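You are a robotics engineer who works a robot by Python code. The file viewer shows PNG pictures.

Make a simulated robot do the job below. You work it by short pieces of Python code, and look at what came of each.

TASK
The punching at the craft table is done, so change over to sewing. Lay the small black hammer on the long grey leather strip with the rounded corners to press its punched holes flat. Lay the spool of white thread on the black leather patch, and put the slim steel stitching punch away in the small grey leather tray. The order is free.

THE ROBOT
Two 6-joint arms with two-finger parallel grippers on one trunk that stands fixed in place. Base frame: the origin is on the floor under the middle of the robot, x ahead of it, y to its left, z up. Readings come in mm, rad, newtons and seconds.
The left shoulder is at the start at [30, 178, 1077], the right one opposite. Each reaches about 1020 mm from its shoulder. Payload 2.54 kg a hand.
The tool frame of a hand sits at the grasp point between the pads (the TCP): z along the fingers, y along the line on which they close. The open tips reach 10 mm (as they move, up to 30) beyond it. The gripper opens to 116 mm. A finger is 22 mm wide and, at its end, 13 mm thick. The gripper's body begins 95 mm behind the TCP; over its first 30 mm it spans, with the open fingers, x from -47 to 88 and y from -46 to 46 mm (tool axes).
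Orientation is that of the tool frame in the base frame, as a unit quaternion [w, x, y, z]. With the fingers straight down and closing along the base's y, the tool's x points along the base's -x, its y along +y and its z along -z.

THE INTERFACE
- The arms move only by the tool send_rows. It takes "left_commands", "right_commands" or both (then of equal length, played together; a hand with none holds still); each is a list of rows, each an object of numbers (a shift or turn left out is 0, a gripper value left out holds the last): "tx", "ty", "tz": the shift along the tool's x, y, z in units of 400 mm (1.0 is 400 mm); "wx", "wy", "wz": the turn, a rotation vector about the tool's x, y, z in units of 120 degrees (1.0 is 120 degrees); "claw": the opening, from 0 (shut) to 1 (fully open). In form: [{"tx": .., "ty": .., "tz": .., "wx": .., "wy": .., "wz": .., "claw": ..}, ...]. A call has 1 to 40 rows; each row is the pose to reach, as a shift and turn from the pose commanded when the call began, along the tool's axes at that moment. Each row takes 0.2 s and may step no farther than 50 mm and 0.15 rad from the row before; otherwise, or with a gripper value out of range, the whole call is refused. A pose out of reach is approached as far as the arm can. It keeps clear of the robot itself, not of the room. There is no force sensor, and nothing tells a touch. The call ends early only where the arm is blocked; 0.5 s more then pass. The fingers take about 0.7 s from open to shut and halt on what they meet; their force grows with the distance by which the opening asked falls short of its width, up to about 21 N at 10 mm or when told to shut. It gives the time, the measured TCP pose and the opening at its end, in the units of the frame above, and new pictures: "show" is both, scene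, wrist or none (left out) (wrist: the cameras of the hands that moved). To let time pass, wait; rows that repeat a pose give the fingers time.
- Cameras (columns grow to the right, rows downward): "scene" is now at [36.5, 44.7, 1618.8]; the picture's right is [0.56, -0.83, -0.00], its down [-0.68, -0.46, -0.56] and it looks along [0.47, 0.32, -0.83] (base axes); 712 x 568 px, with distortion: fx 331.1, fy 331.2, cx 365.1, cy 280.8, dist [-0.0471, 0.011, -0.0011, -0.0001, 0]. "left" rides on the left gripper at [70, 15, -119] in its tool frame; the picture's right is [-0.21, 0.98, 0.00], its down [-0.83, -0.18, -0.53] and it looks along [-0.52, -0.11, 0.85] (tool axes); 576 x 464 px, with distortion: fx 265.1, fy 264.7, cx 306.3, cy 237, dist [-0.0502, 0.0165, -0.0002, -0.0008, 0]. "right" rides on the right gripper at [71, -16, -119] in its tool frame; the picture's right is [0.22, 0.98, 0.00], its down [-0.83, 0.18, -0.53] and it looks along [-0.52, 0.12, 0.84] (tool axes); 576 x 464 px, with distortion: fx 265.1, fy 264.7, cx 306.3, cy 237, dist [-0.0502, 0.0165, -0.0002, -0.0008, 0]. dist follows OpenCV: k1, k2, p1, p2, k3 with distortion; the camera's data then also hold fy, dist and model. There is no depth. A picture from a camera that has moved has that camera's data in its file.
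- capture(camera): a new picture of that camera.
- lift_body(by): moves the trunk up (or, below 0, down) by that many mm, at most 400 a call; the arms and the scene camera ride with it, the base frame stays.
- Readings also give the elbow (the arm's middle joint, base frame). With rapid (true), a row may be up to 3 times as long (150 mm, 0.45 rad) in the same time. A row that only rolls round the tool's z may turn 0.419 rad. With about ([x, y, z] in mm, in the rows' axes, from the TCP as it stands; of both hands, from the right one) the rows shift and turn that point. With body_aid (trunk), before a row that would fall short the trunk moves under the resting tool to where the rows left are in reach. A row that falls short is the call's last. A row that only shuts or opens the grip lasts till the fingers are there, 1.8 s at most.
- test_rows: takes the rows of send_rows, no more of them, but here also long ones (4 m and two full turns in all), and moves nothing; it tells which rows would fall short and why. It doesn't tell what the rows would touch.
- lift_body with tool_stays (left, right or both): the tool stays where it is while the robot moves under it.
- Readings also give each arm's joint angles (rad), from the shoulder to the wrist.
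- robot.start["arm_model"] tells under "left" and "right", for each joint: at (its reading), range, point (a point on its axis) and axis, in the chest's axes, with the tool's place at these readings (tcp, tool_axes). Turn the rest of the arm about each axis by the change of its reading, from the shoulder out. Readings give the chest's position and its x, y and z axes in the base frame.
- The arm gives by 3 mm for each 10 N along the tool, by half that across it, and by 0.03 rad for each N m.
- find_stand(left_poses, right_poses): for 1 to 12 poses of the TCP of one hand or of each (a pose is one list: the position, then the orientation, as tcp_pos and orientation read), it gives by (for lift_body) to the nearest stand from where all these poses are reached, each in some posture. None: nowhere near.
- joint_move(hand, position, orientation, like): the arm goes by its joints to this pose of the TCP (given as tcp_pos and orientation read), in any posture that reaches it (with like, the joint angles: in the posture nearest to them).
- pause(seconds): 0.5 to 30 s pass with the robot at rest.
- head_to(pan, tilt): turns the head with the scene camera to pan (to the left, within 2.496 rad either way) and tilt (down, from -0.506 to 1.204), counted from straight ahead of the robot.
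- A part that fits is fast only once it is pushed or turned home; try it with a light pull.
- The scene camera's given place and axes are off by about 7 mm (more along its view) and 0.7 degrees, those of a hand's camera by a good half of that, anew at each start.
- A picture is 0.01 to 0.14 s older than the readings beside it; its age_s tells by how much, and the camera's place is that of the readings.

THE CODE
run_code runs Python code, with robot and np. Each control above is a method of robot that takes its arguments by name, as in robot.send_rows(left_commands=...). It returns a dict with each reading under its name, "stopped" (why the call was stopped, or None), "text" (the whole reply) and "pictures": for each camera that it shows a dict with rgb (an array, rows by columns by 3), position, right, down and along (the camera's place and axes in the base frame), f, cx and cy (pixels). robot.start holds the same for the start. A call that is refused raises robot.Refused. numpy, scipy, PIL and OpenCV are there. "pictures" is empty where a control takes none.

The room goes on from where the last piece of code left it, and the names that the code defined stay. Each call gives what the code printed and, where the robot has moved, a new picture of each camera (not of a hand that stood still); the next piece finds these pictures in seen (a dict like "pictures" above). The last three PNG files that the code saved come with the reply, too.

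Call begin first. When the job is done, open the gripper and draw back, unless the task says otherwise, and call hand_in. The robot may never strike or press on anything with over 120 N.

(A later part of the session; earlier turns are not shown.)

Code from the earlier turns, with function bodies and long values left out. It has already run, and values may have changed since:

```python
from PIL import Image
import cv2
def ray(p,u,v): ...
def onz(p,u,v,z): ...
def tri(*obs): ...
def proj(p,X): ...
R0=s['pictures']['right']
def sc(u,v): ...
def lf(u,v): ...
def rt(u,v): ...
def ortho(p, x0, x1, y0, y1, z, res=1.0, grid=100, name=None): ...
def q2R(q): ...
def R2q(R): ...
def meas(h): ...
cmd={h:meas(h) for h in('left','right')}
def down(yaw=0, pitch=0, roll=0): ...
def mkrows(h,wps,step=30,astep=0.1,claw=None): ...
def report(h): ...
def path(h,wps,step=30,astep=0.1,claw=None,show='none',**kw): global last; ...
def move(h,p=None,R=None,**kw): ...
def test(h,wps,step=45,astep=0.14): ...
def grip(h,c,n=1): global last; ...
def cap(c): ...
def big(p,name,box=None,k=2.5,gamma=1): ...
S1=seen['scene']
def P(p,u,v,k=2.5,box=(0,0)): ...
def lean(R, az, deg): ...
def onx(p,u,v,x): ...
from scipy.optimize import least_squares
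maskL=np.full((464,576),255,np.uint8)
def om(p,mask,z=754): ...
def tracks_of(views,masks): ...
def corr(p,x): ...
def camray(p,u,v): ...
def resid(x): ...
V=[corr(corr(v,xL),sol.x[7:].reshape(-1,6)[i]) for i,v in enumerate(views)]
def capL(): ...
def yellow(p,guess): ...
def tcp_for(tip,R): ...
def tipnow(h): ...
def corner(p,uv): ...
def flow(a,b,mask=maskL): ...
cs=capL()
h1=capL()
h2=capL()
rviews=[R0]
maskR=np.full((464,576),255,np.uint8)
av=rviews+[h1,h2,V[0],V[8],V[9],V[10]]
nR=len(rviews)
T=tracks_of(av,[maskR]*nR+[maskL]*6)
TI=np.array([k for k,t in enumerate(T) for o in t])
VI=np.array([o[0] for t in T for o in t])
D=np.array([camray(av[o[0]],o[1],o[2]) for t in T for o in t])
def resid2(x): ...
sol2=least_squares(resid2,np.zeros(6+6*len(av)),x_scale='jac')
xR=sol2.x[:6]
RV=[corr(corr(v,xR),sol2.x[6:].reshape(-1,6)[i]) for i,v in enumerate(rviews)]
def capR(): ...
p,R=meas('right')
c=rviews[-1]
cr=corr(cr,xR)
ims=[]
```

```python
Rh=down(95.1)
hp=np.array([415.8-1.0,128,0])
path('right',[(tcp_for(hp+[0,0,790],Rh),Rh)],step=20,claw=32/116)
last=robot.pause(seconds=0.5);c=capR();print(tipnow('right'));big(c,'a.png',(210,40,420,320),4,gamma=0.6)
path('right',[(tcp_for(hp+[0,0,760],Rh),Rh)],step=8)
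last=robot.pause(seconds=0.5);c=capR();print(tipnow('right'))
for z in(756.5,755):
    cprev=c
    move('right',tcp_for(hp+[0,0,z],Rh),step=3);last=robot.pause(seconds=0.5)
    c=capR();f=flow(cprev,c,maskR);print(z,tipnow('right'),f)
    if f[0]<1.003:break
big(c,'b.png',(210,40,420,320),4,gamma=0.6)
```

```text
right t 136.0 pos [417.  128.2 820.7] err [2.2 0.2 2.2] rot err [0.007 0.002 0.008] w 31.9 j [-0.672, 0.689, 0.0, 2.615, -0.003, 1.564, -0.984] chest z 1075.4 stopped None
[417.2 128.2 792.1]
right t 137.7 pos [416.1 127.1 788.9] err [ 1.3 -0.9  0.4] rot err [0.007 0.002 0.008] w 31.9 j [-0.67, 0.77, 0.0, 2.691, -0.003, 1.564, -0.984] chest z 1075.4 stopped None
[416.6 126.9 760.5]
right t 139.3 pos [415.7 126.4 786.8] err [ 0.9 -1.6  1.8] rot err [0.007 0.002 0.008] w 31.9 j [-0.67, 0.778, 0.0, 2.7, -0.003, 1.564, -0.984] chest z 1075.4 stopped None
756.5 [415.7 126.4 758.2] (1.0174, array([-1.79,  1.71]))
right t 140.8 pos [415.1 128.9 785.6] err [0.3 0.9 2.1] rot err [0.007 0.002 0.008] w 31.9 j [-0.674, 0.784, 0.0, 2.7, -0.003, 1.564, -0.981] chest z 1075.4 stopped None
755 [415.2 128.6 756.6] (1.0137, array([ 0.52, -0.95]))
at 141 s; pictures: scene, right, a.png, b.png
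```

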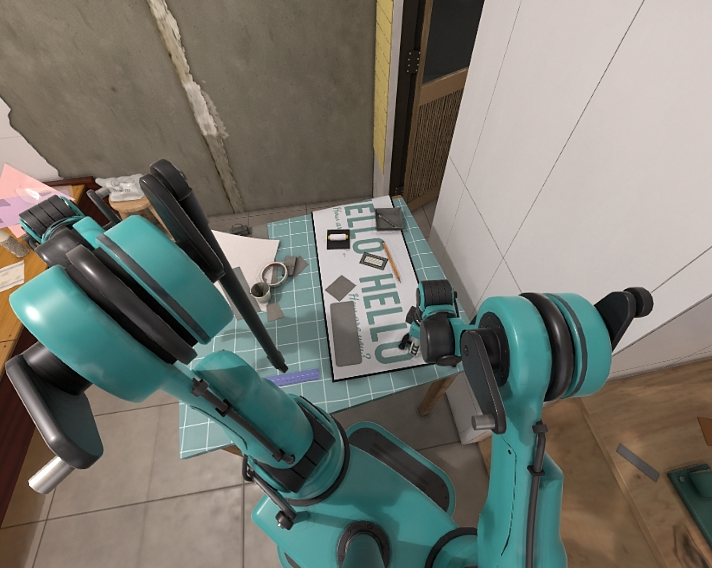

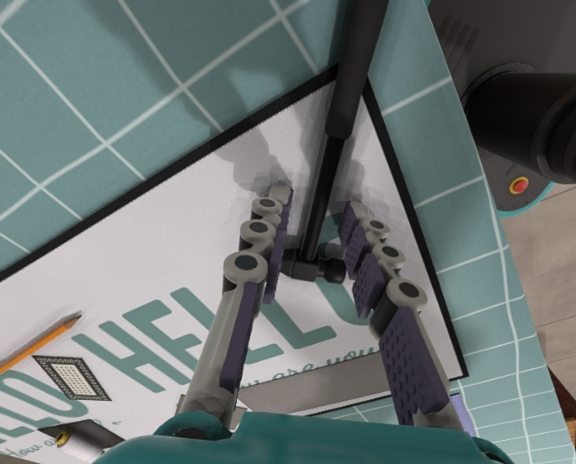

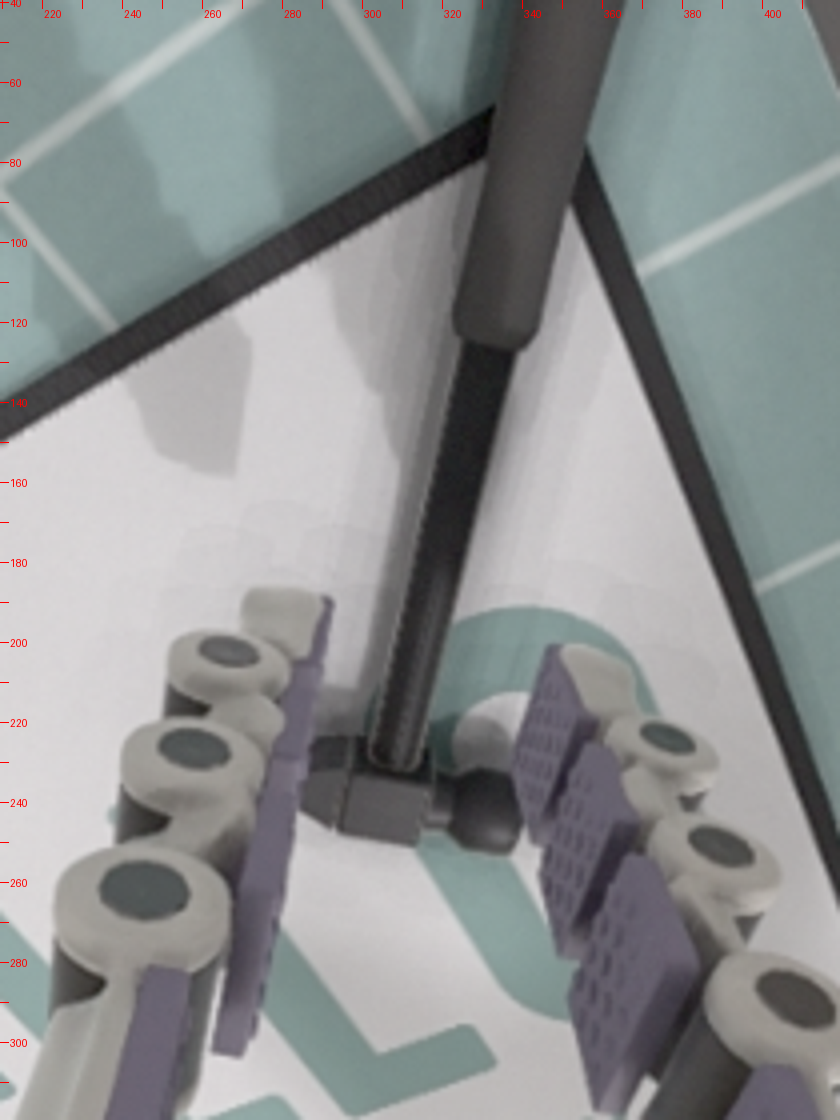

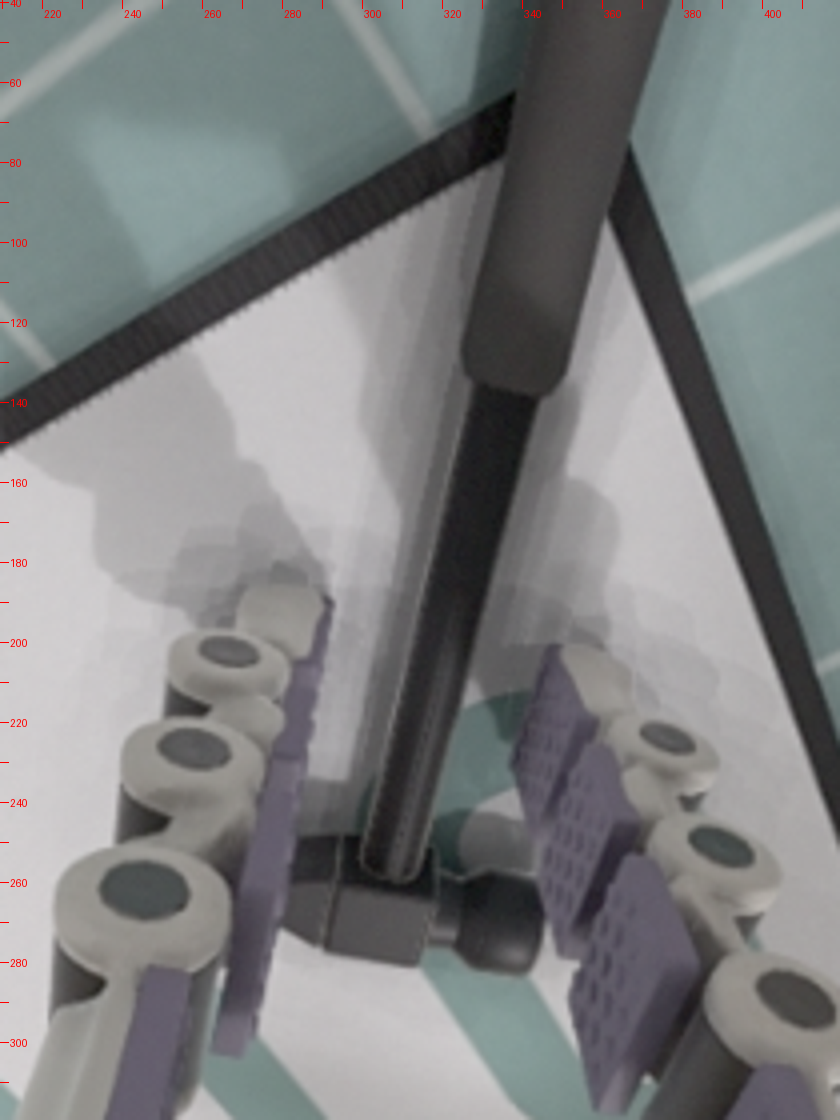

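```python
move('right',tcp_for(hp+[0,0,754],Rh))
last=robot.send_rows(right_commands=[{'claw':w/116} for w in(26,20,15,10,5,0)]);report('right')
last=robot.pause(seconds=0.5);c1=capR();hg=tipnow('right');print(hg)
p0=cmd['right'][0]
path('right',[(p0+[0,0,20],None)],step=4)
robot.pause(seconds=1);c2=capR()
big(c1,'a.png',(210,0,420,320),3,gamma=0.6);big(c2,'b.png',(210,0,420,320),3,gamma=0.6)
```

```text
right t 141.9 pos [416.2 128.2 783.7] err [1.4 0.2 1.2] rot err [0.007 0.002 0.008] w 31.9 j [-0.67, 0.789, 0.0, 2.704, -0.003, 1.564, -0.984] chest z 1075.4 stopped None
right t 144.5 pos [415.7 128.2 783.6] err [0.9 0.2 1.1] rot err [ 0.003 -0.006  0.006] w 9.5 j [-0.668, 0.789, 0.0, 2.707, 0.003, 1.562, -0.986] chest z 1075.3 stopped None
[416.  128.3 753.3]
right t 146.4 pos [414.3 128.8 802.2] err [-0.5  0.8 -0.3] rot err [ 0.003 -0.006  0.006] w 9.5 j [-0.668, 0.735, 0.0, 2.662, 0.003, 1.562, -0.986] chest z 1075.4 stopped None
at 147 s; pictures: scene, right, a.png, b.png
```

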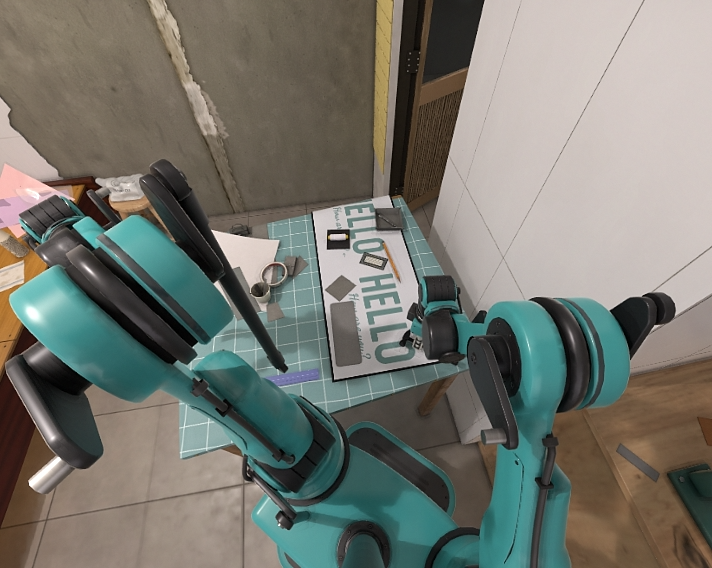

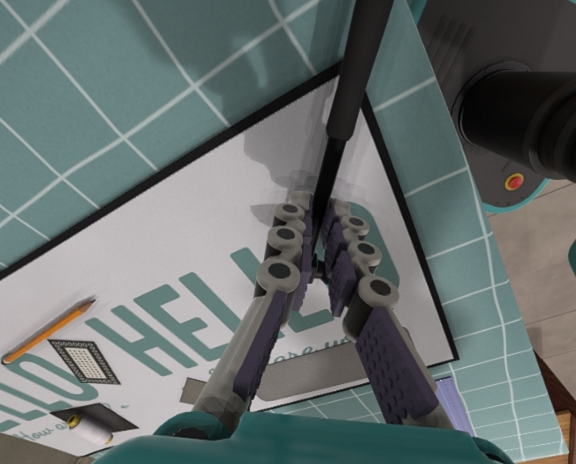

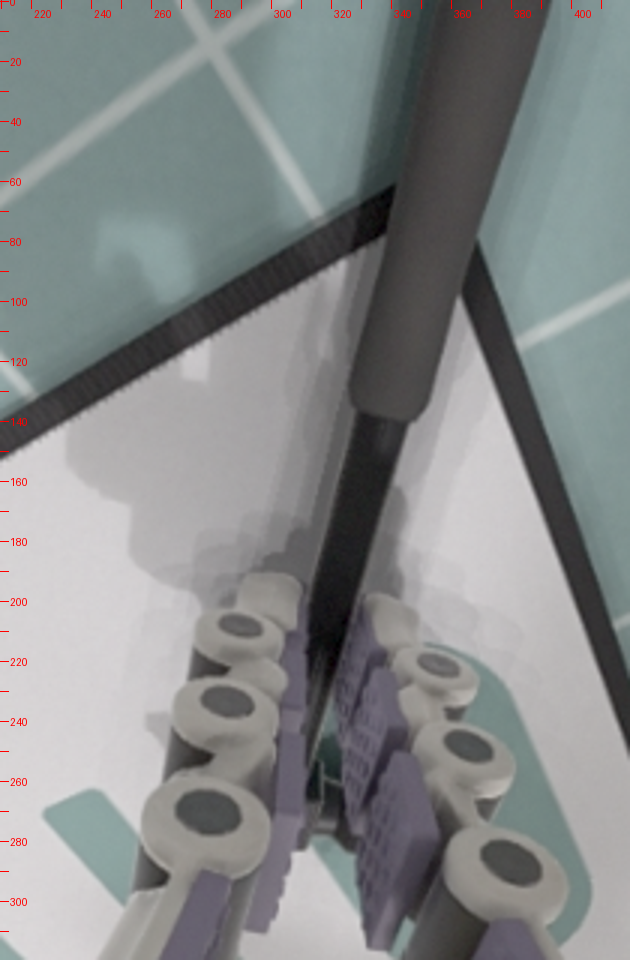

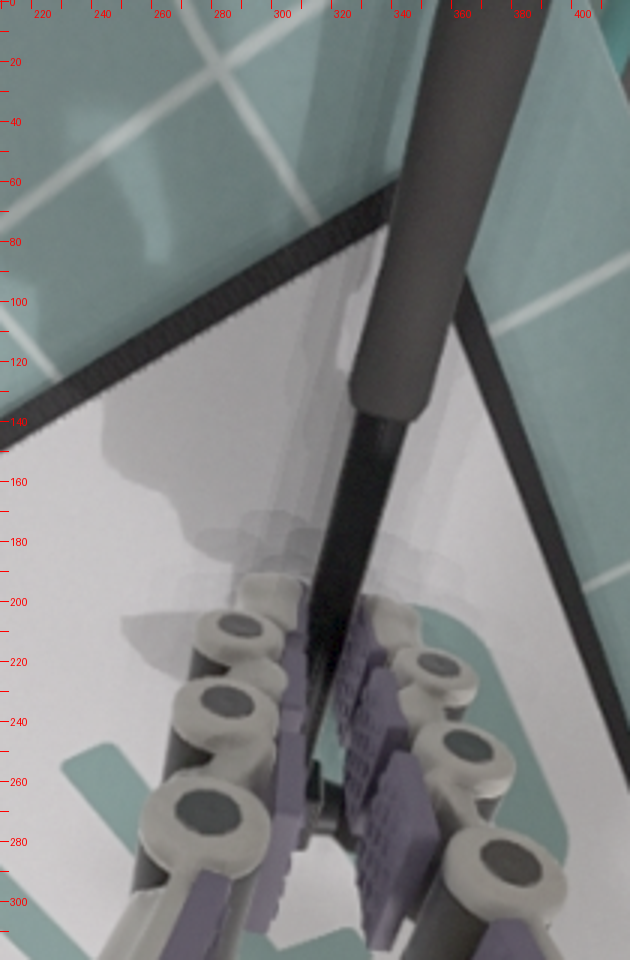

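```python
Rl=down(43.3)
u=np.array([np.cos(np.radians(43.3)),np.sin(np.radians(43.3)),0])
lp=np.array([338,322,0])+u*38+[-0.8,0,0]
path('right',[(tcp_for(hp+[0,0,805],Rh),Rh)],step=12)
test('right',[(tcp_for(lp+[0,0,805],Rl),Rl),(tcp_for(lp+[0,0,750],Rl),Rl)])
path('right',[(tcp_for(lp+[0,0,805],Rl),Rl)],step=18,astep=0.07)
path('right',[(tcp_for(lp+[0,0,768],Rl),Rl)],step=9)
last=robot.pause(seconds=0.5);c=capR();print(tipnow('right'))
big(c,'a.png',(160,0,480,340),3.5,gamma=0.7)
ortho(c,220,460,200,440,753,0.3,grid=20,name='b.png')
```

```text
right t 148.7 pos [414.5 129.9 834. ] err [-0.3  1.9  0.5] rot err [ 0.003 -0.006  0.006] w 9.5 j [-0.67, 0.653, 0.0, 2.581, 0.003, 1.562, -0.984] chest z 1075.4 stopped None
every row is in reach
right t 151.8 pos [365.8 347.3 835.4] err [ 0.9 -0.8  1.9] rot err [-0.005 -0.004 -0.004] w 9.5 j [-1.0, 0.892, 0.0, 2.295, 0.003, 1.562, 0.241] chest z 1075.4 stopped None
right t 153.3 pos [366.5 346.9 797.5] err [ 1.6 -1.2  1. ] rot err [-0.005 -0.004 -0.004] w 9.5 j [-1.0, 0.963, 0.0, 2.365, 0.003, 1.562, 0.243] chest z 1075.4 stopped None
[366.6 347.1 768.9]
at 154 s; pictures: scene, right, a.png, b.png
```

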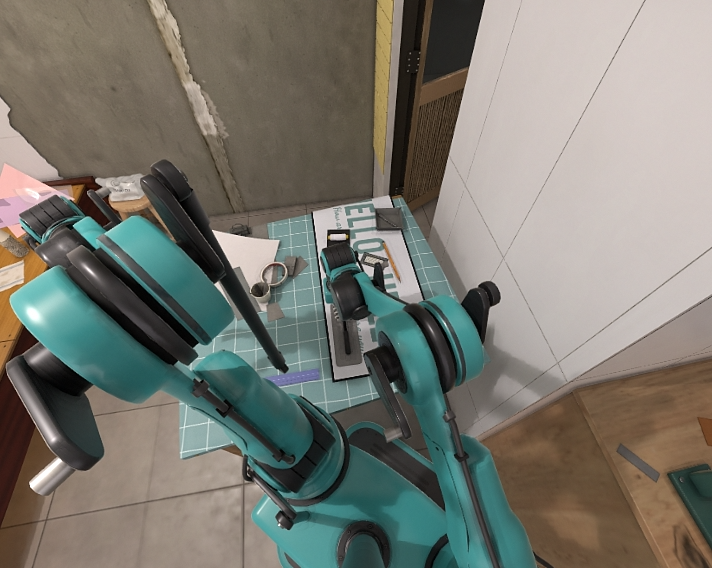

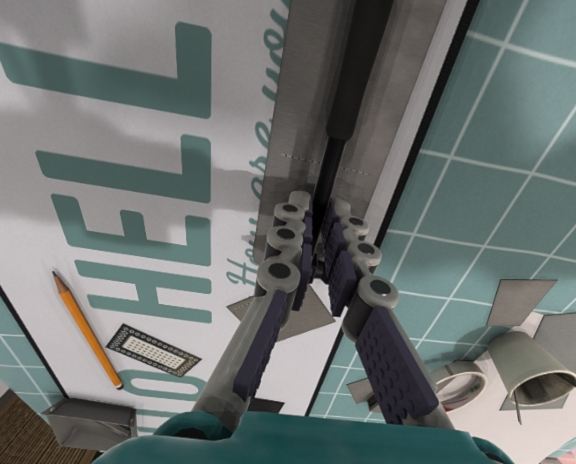

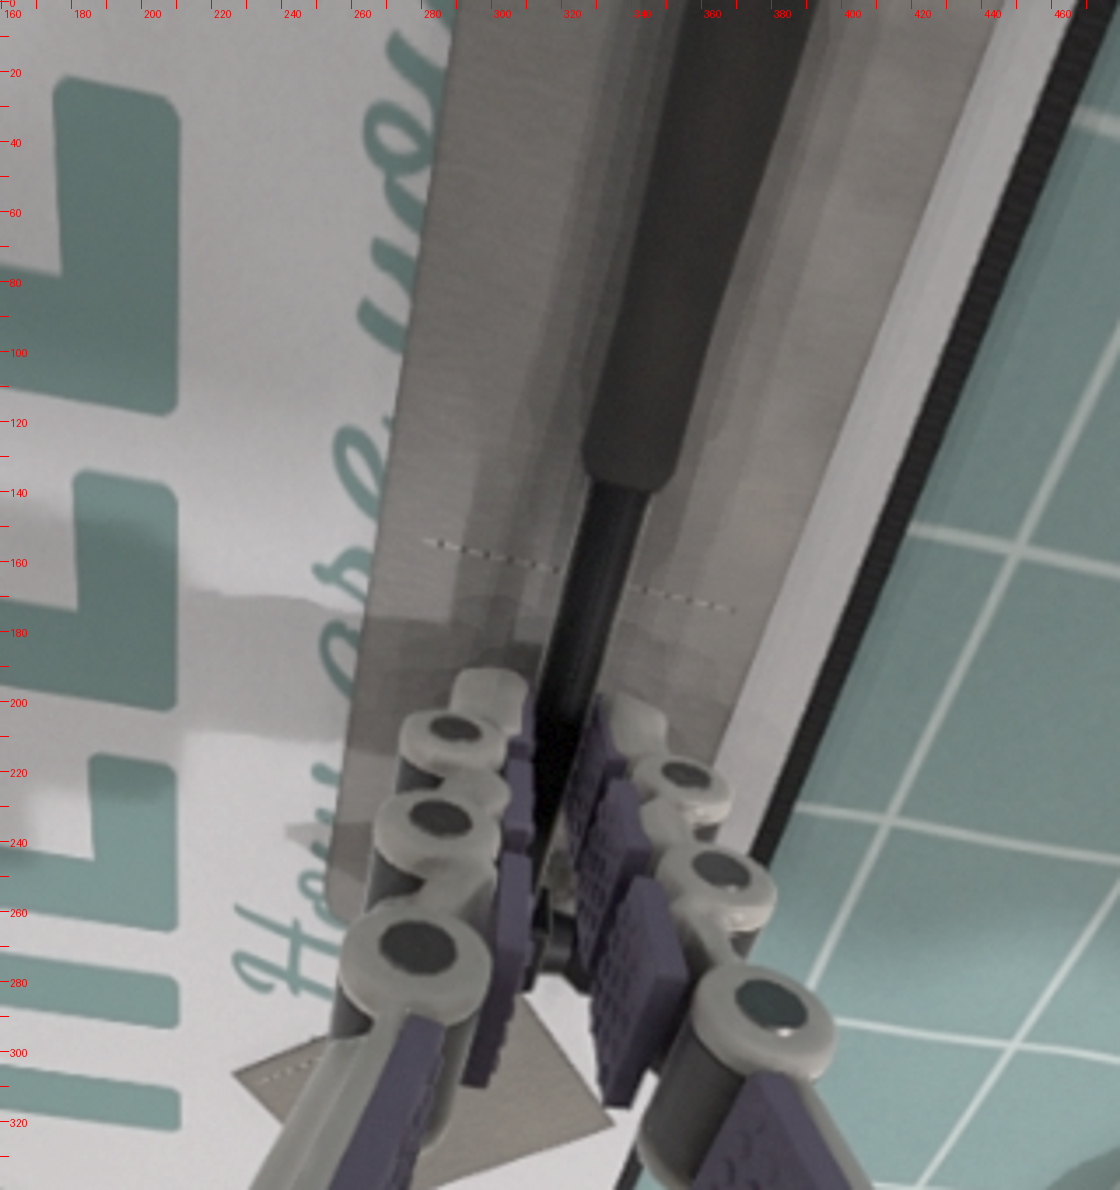

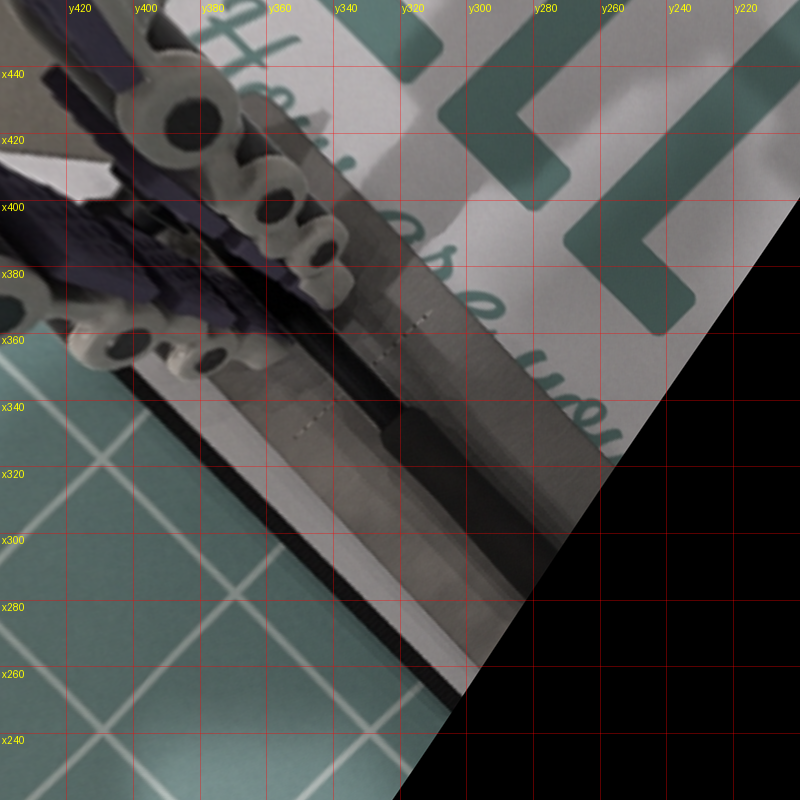

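```python
path('right',[(tcp_for(lp+[0,0,760],Rl),Rl)],step=4)
last=robot.pause(seconds=0.5);c=capR();print(tipnow('right'))
mR=maskR.copy();mR[:150,300:410]=0
for z in(757.5,756,754.5,753):
    cprev=c
    move('right',tcp_for(lp+[0,0,z],Rl),step=3);last=robot.pause(seconds=0.5)
    c=capR();f=flow(cprev,c,mR);print(z,tipnow('right'),f)
    if f[0]<1.003:break
big(c,'a.png',(160,0,480,340),3,gamma=0.7)
```

```text
right t 154.6 pos [364.6 347.6 790.5] err [-0.3 -0.5  2. ] rot err [-0.005 -0.004 -0.004] w 9.5 j [-1.002, 0.983, 0.0, 2.381, 0.003, 1.562, 0.244] chest z 1075.4 stopped None
[364.7 348.1 761.8]
right t 155.9 pos [365.7 347.6 787.8] err [ 0.8 -0.5  1.8] rot err [-0.005 -0.004 -0.004] w 9.5 j [-1.002, 0.99, 0.0, 2.382, 0.003, 1.562, 0.244] chest z 1075.3 stopped None
757.5 [365.7 347.9 759.1] (1.0163, array([-0.48,  1.61]))
right t 156.9 pos [365.8 348.2 785.1] err [0.9 0.1 0.6] rot err [-0.005 -0.004 -0.004] w 9.5 j [-1.0, 0.991, 0.0, 2.386, 0.003, 1.562, 0.243] chest z 1075.3 stopped None
756 [366.  348.3 756.4] (1.0045, array([1.37, 1.05]))
right t 157.9 pos [364.  348.4 784.6] err [-0.9  0.3  1.6] rot err [-0.005 -0.004 -0.004] w 9.5 j [-1.002, 0.993, 0.0, 2.389, 0.003, 1.562, 0.244] chest z 1075.4 stopped None
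754.5 [364.2 348.8 755.8] (1.0069, array([-1.03,  1.55]))
right t 158.8 pos [364.2 348.6 784.3] err [-0.7  0.5  2.8] rot err [-0.005 -0.004 -0.004] w 9.5 j [-1.002, 0.993, 0.0, 2.389, 0.003, 1.56, 0.244] chest z 1075.4 stopped None
753 [364.  349.1 755.8] (0.9997, array([-0.27, -0.02]))
at 159 s; pictures: scene, right, a.png
```

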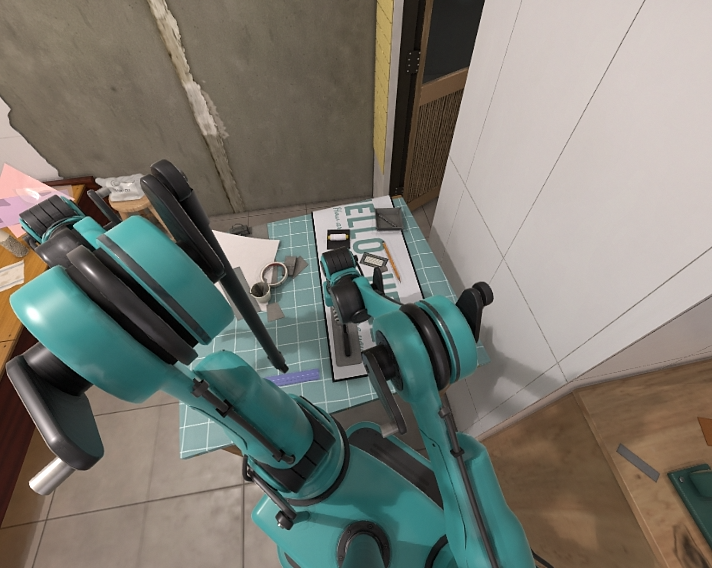

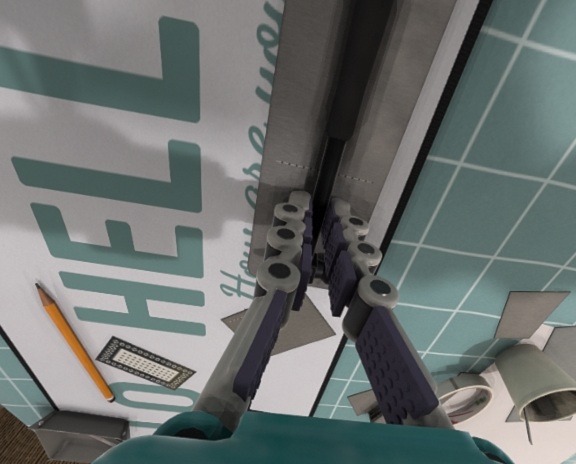

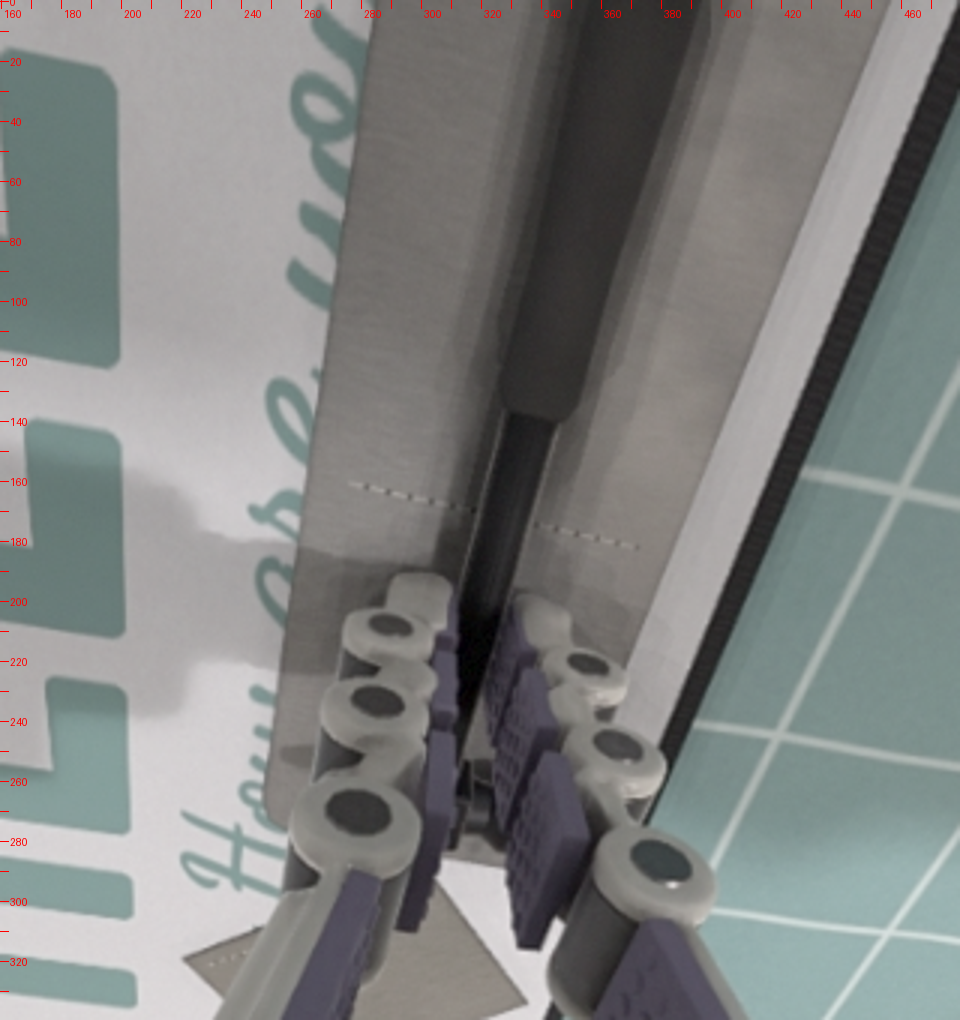

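```python
move('right',tcp_for(lp+[0,0,755.5],Rl))
last=robot.send_rows(right_commands=[{'claw':w/116} for w in(6,11,16,21)]);report('right')
path('right',[(tcp_for(lp+[0,0,775],Rl),Rl)],step=5)
path('right',[(tcp_for(lp+[0,0,860],Rl),Rl)],step=25)
grip('right',1.0)
robot.pause(seconds=0.5);c=capR()
big(c,'a.png',gamma=0.8)
ortho(c,220,460,200,440,756,0.3,grid=20,name='b.png')
```

```text
right t 160.2 pos [365.9 348.2 785.7] err [1.  0.1 1.7] rot err [-0.006 -0.007 -0.002] w 9.5 j [-1.0, 0.991, 0.0, 2.386, 0.003, 1.562, 0.243] chest z 1075.3 stopped None
right t 161.7 pos [366.4 347.9 785.8] err [ 1.5 -0.2  1.8] rot err [ 0.003 -0.007 -0.   ] w 20.4 j [-1.004, 0.99, 0.0, 2.386, -0.003, 1.56, 0.246] chest z 1075.4 stopped None
right t 162.9 pos [366.2 347.2 805.5] err [ 1.3 -0.9  2. ] rot err [ 0.003 -0.007 -0.   ] w 20.4 j [-1.005, 0.951, 0.0, 2.353, -0.005, 1.56, 0.248] chest z 1075.4 stopped None
right t 164.4 pos [365.9 348.1 890.3] err [1.  0.  1.8] rot err [ 0.003 -0.007 -0.   ] w 20.4 j [-1.005, 0.791, 0.0, 2.185, -0.005, 1.56, 0.248] chest z 1075.3 stopped None
right t 165.6 pos [365.9 347.7 890.4] err [ 1.  -0.4  1.9] rot err [ 0.003 -0.007 -0.   ] w 115.7 j [-1.004, 0.792, 0.0, 2.185, -0.003, 1.564, 0.248] chest z 1075.4 stopped None
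at 166 s; pictures: scene, right, a.png, b.png
```

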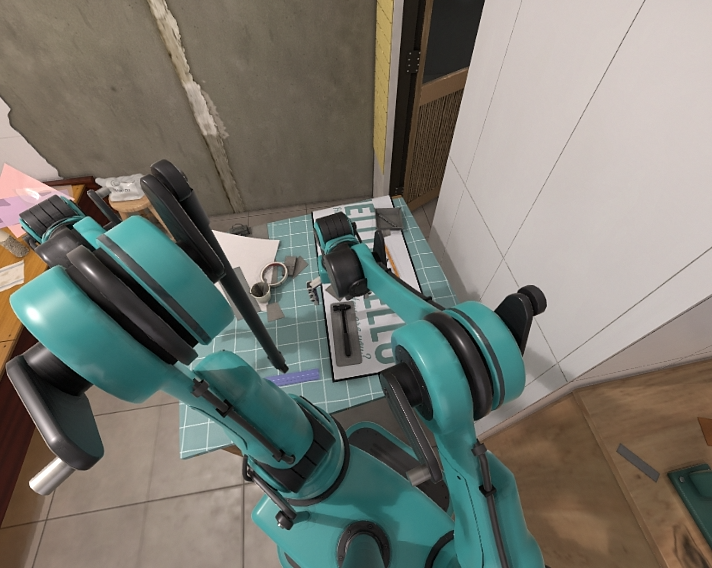

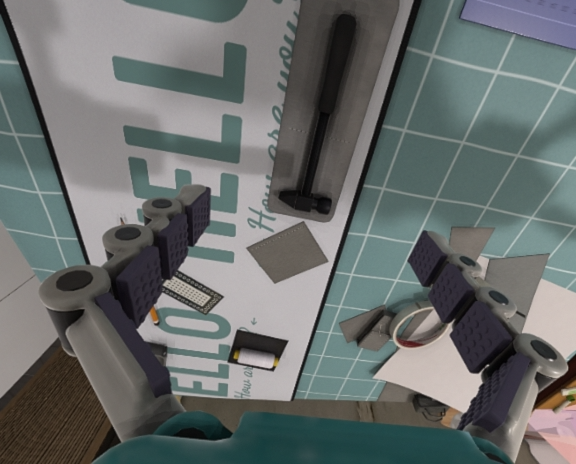

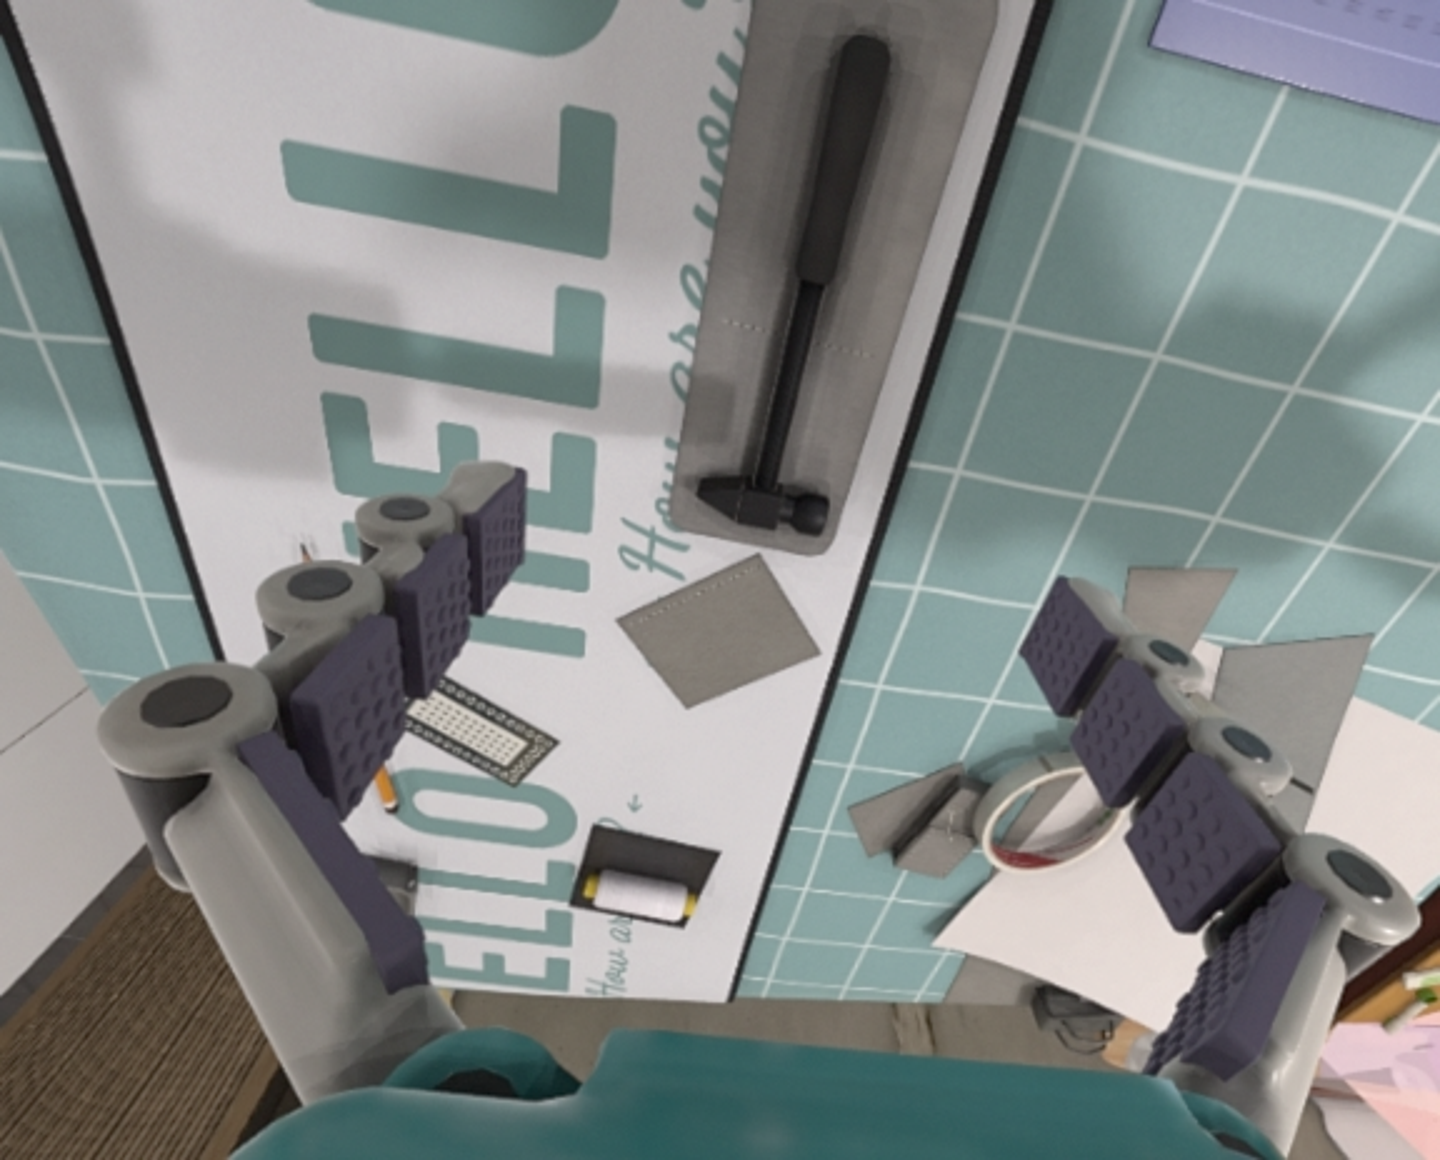

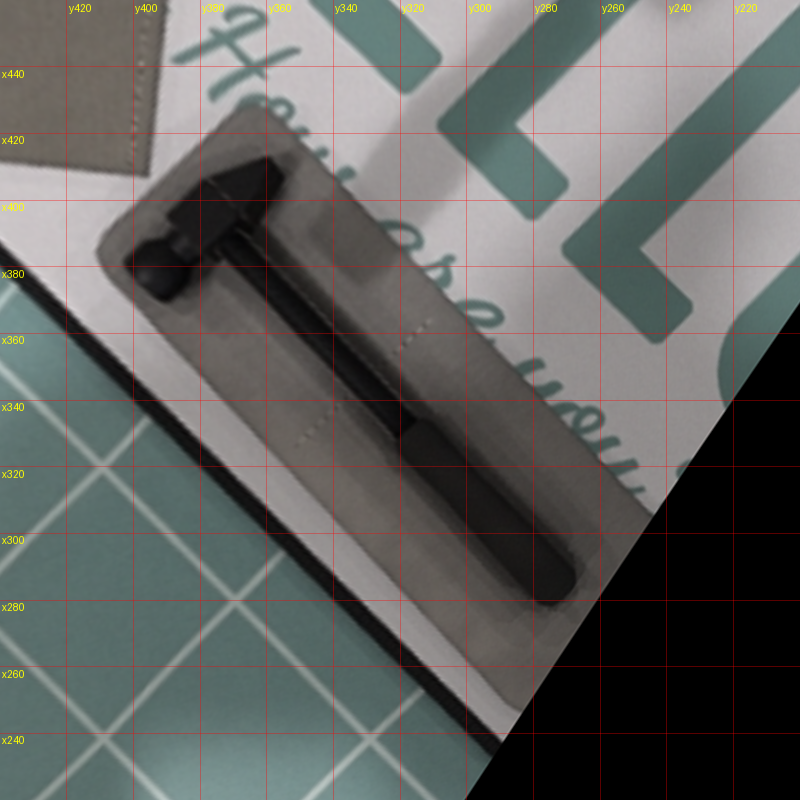

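```python
path('right',[((400,330,980),down(40))],step=35)
robot.pause(seconds=0.5);ca=capR()
path('right',[((450,120,1000),down(30))],step=35)
robot.pause(seconds=0.5);cb=capR();sa=cap('scene')
robot.pause(seconds=10);sb=cap('scene');cc=capR()
for g in[(587,577,765),(627,526,765)]:
    ob=[yellow(v,g) for v in(c,ca,cb,cs)];ob=[o for o in ob if o];print(len(ob),tri(*ob))
    print([np.round(yellow(v,g)[1:],1) if yellow(v,g) else None for v in(cb,cc)])
a=Image.fromarray(S1['rgb']).crop((240,180,500,400)).resize((910,770),Image.BICUBIC)
b=Image.fromarray(sb['rgb']).crop((240,180,500,400)).resize((910,770),Image.BICUBIC)
Image.fromarray(np.hstack([np.array(a),np.array(b)])).save('a.png')
big(ca,'b.png',(180,150,460,380),4)
```

```text
right t 167.3 pos [399.9 329.6 981.6] err [-0.1 -0.4  1.6] rot err [0.002 0.001 0.   ] w 115.7 j [-0.941, 0.679, 0.0, 1.955, -0.002, 1.569, 0.244] chest z 1075.3 stopped None
right t 169.9 pos [450.7 119.9 998.3] err [ 0.7 -0.1 -1.7] rot err [-0.008 -0.01  -0.   ] w 115.7 j [-0.613, 0.367, 0.0, 2.087, 0.007, 1.559, 0.089] chest z 1075.4 stopped None
2 (array([584.8, 576.5, 761.8]), [1.1, 1.1])
[None, None]
4 (array([623.3, 527.3, 764.5]), [1.5, 0.5, 0.6, 2.3])
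[array([395.3, 336.7]), array([395.3, 336.7])]
at 180 s; pictures: scene, right, a.png, b.png
```

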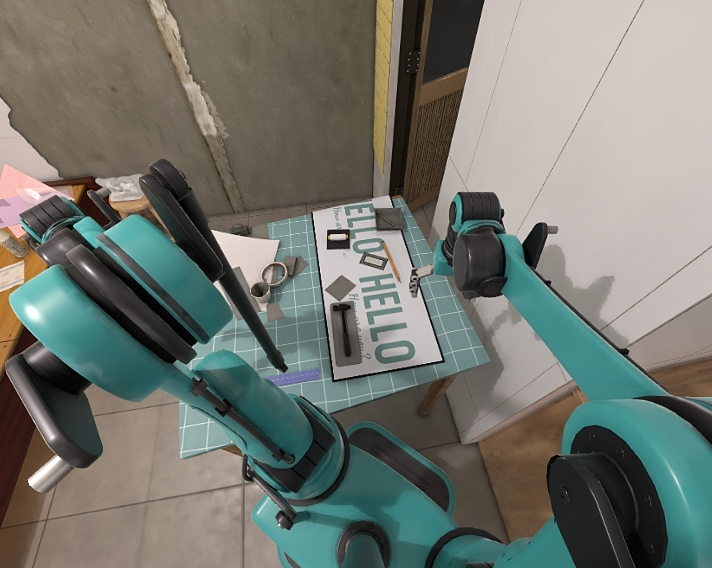

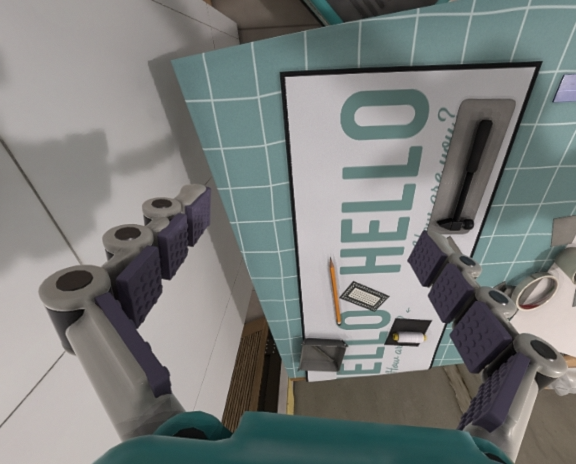

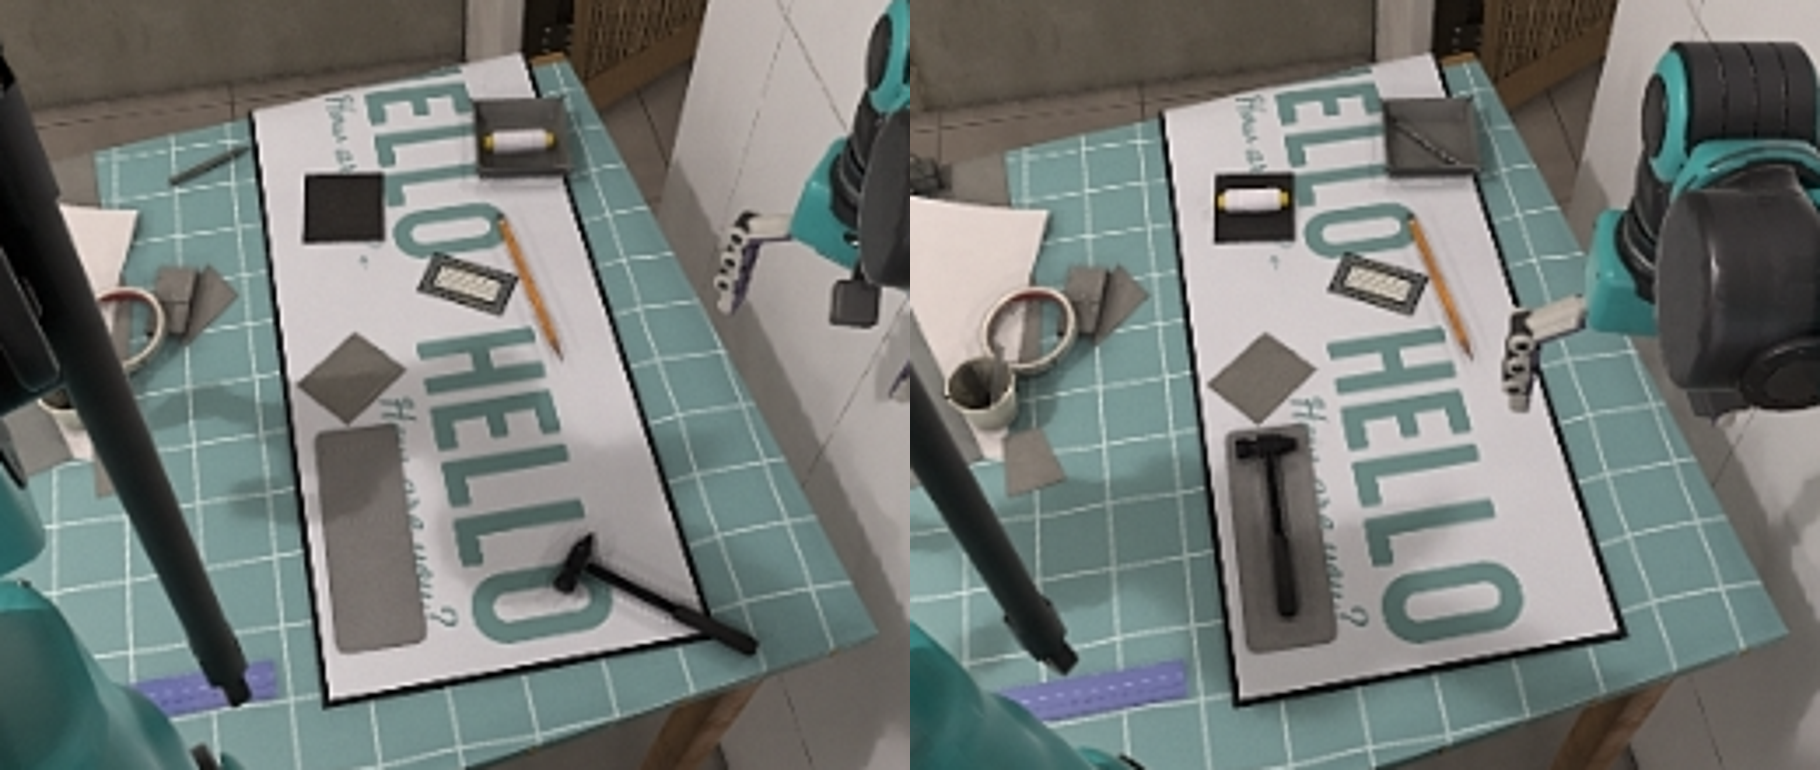

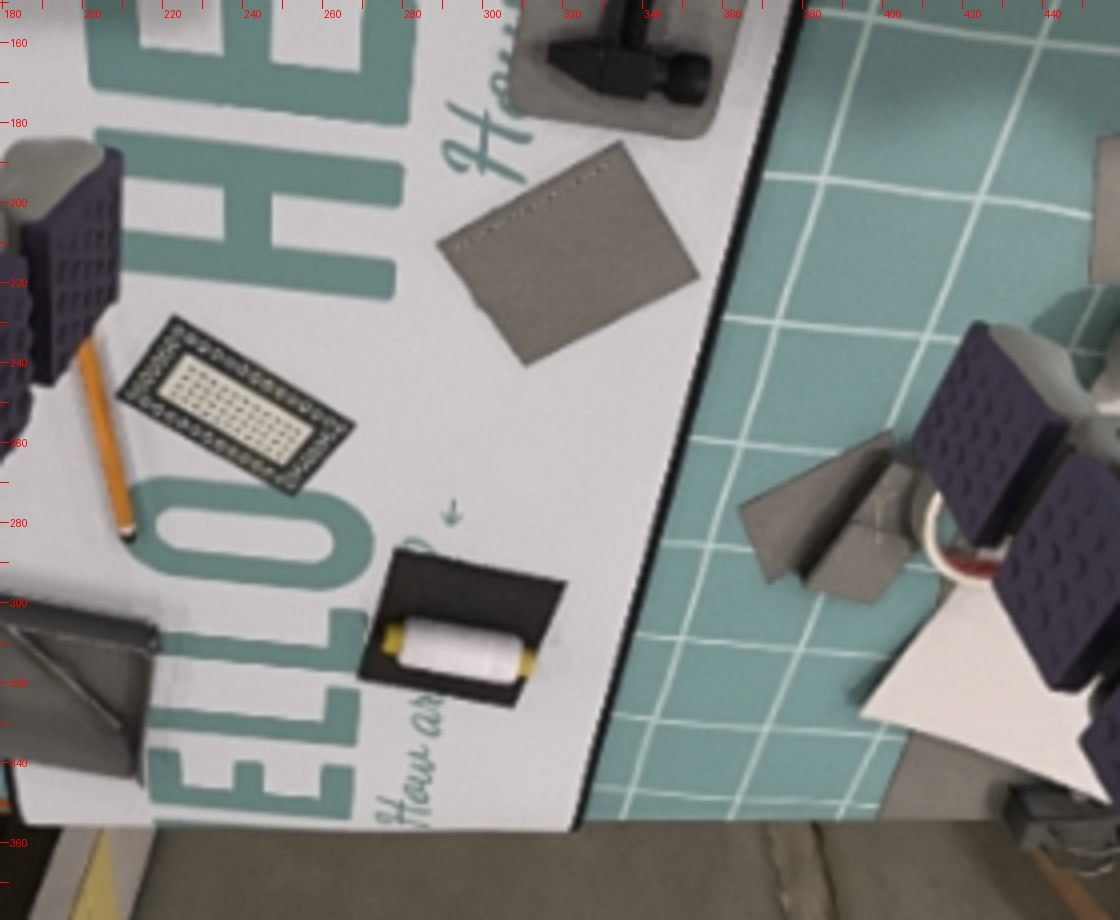

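Request:
hand_in()

```text
Handed in.
```

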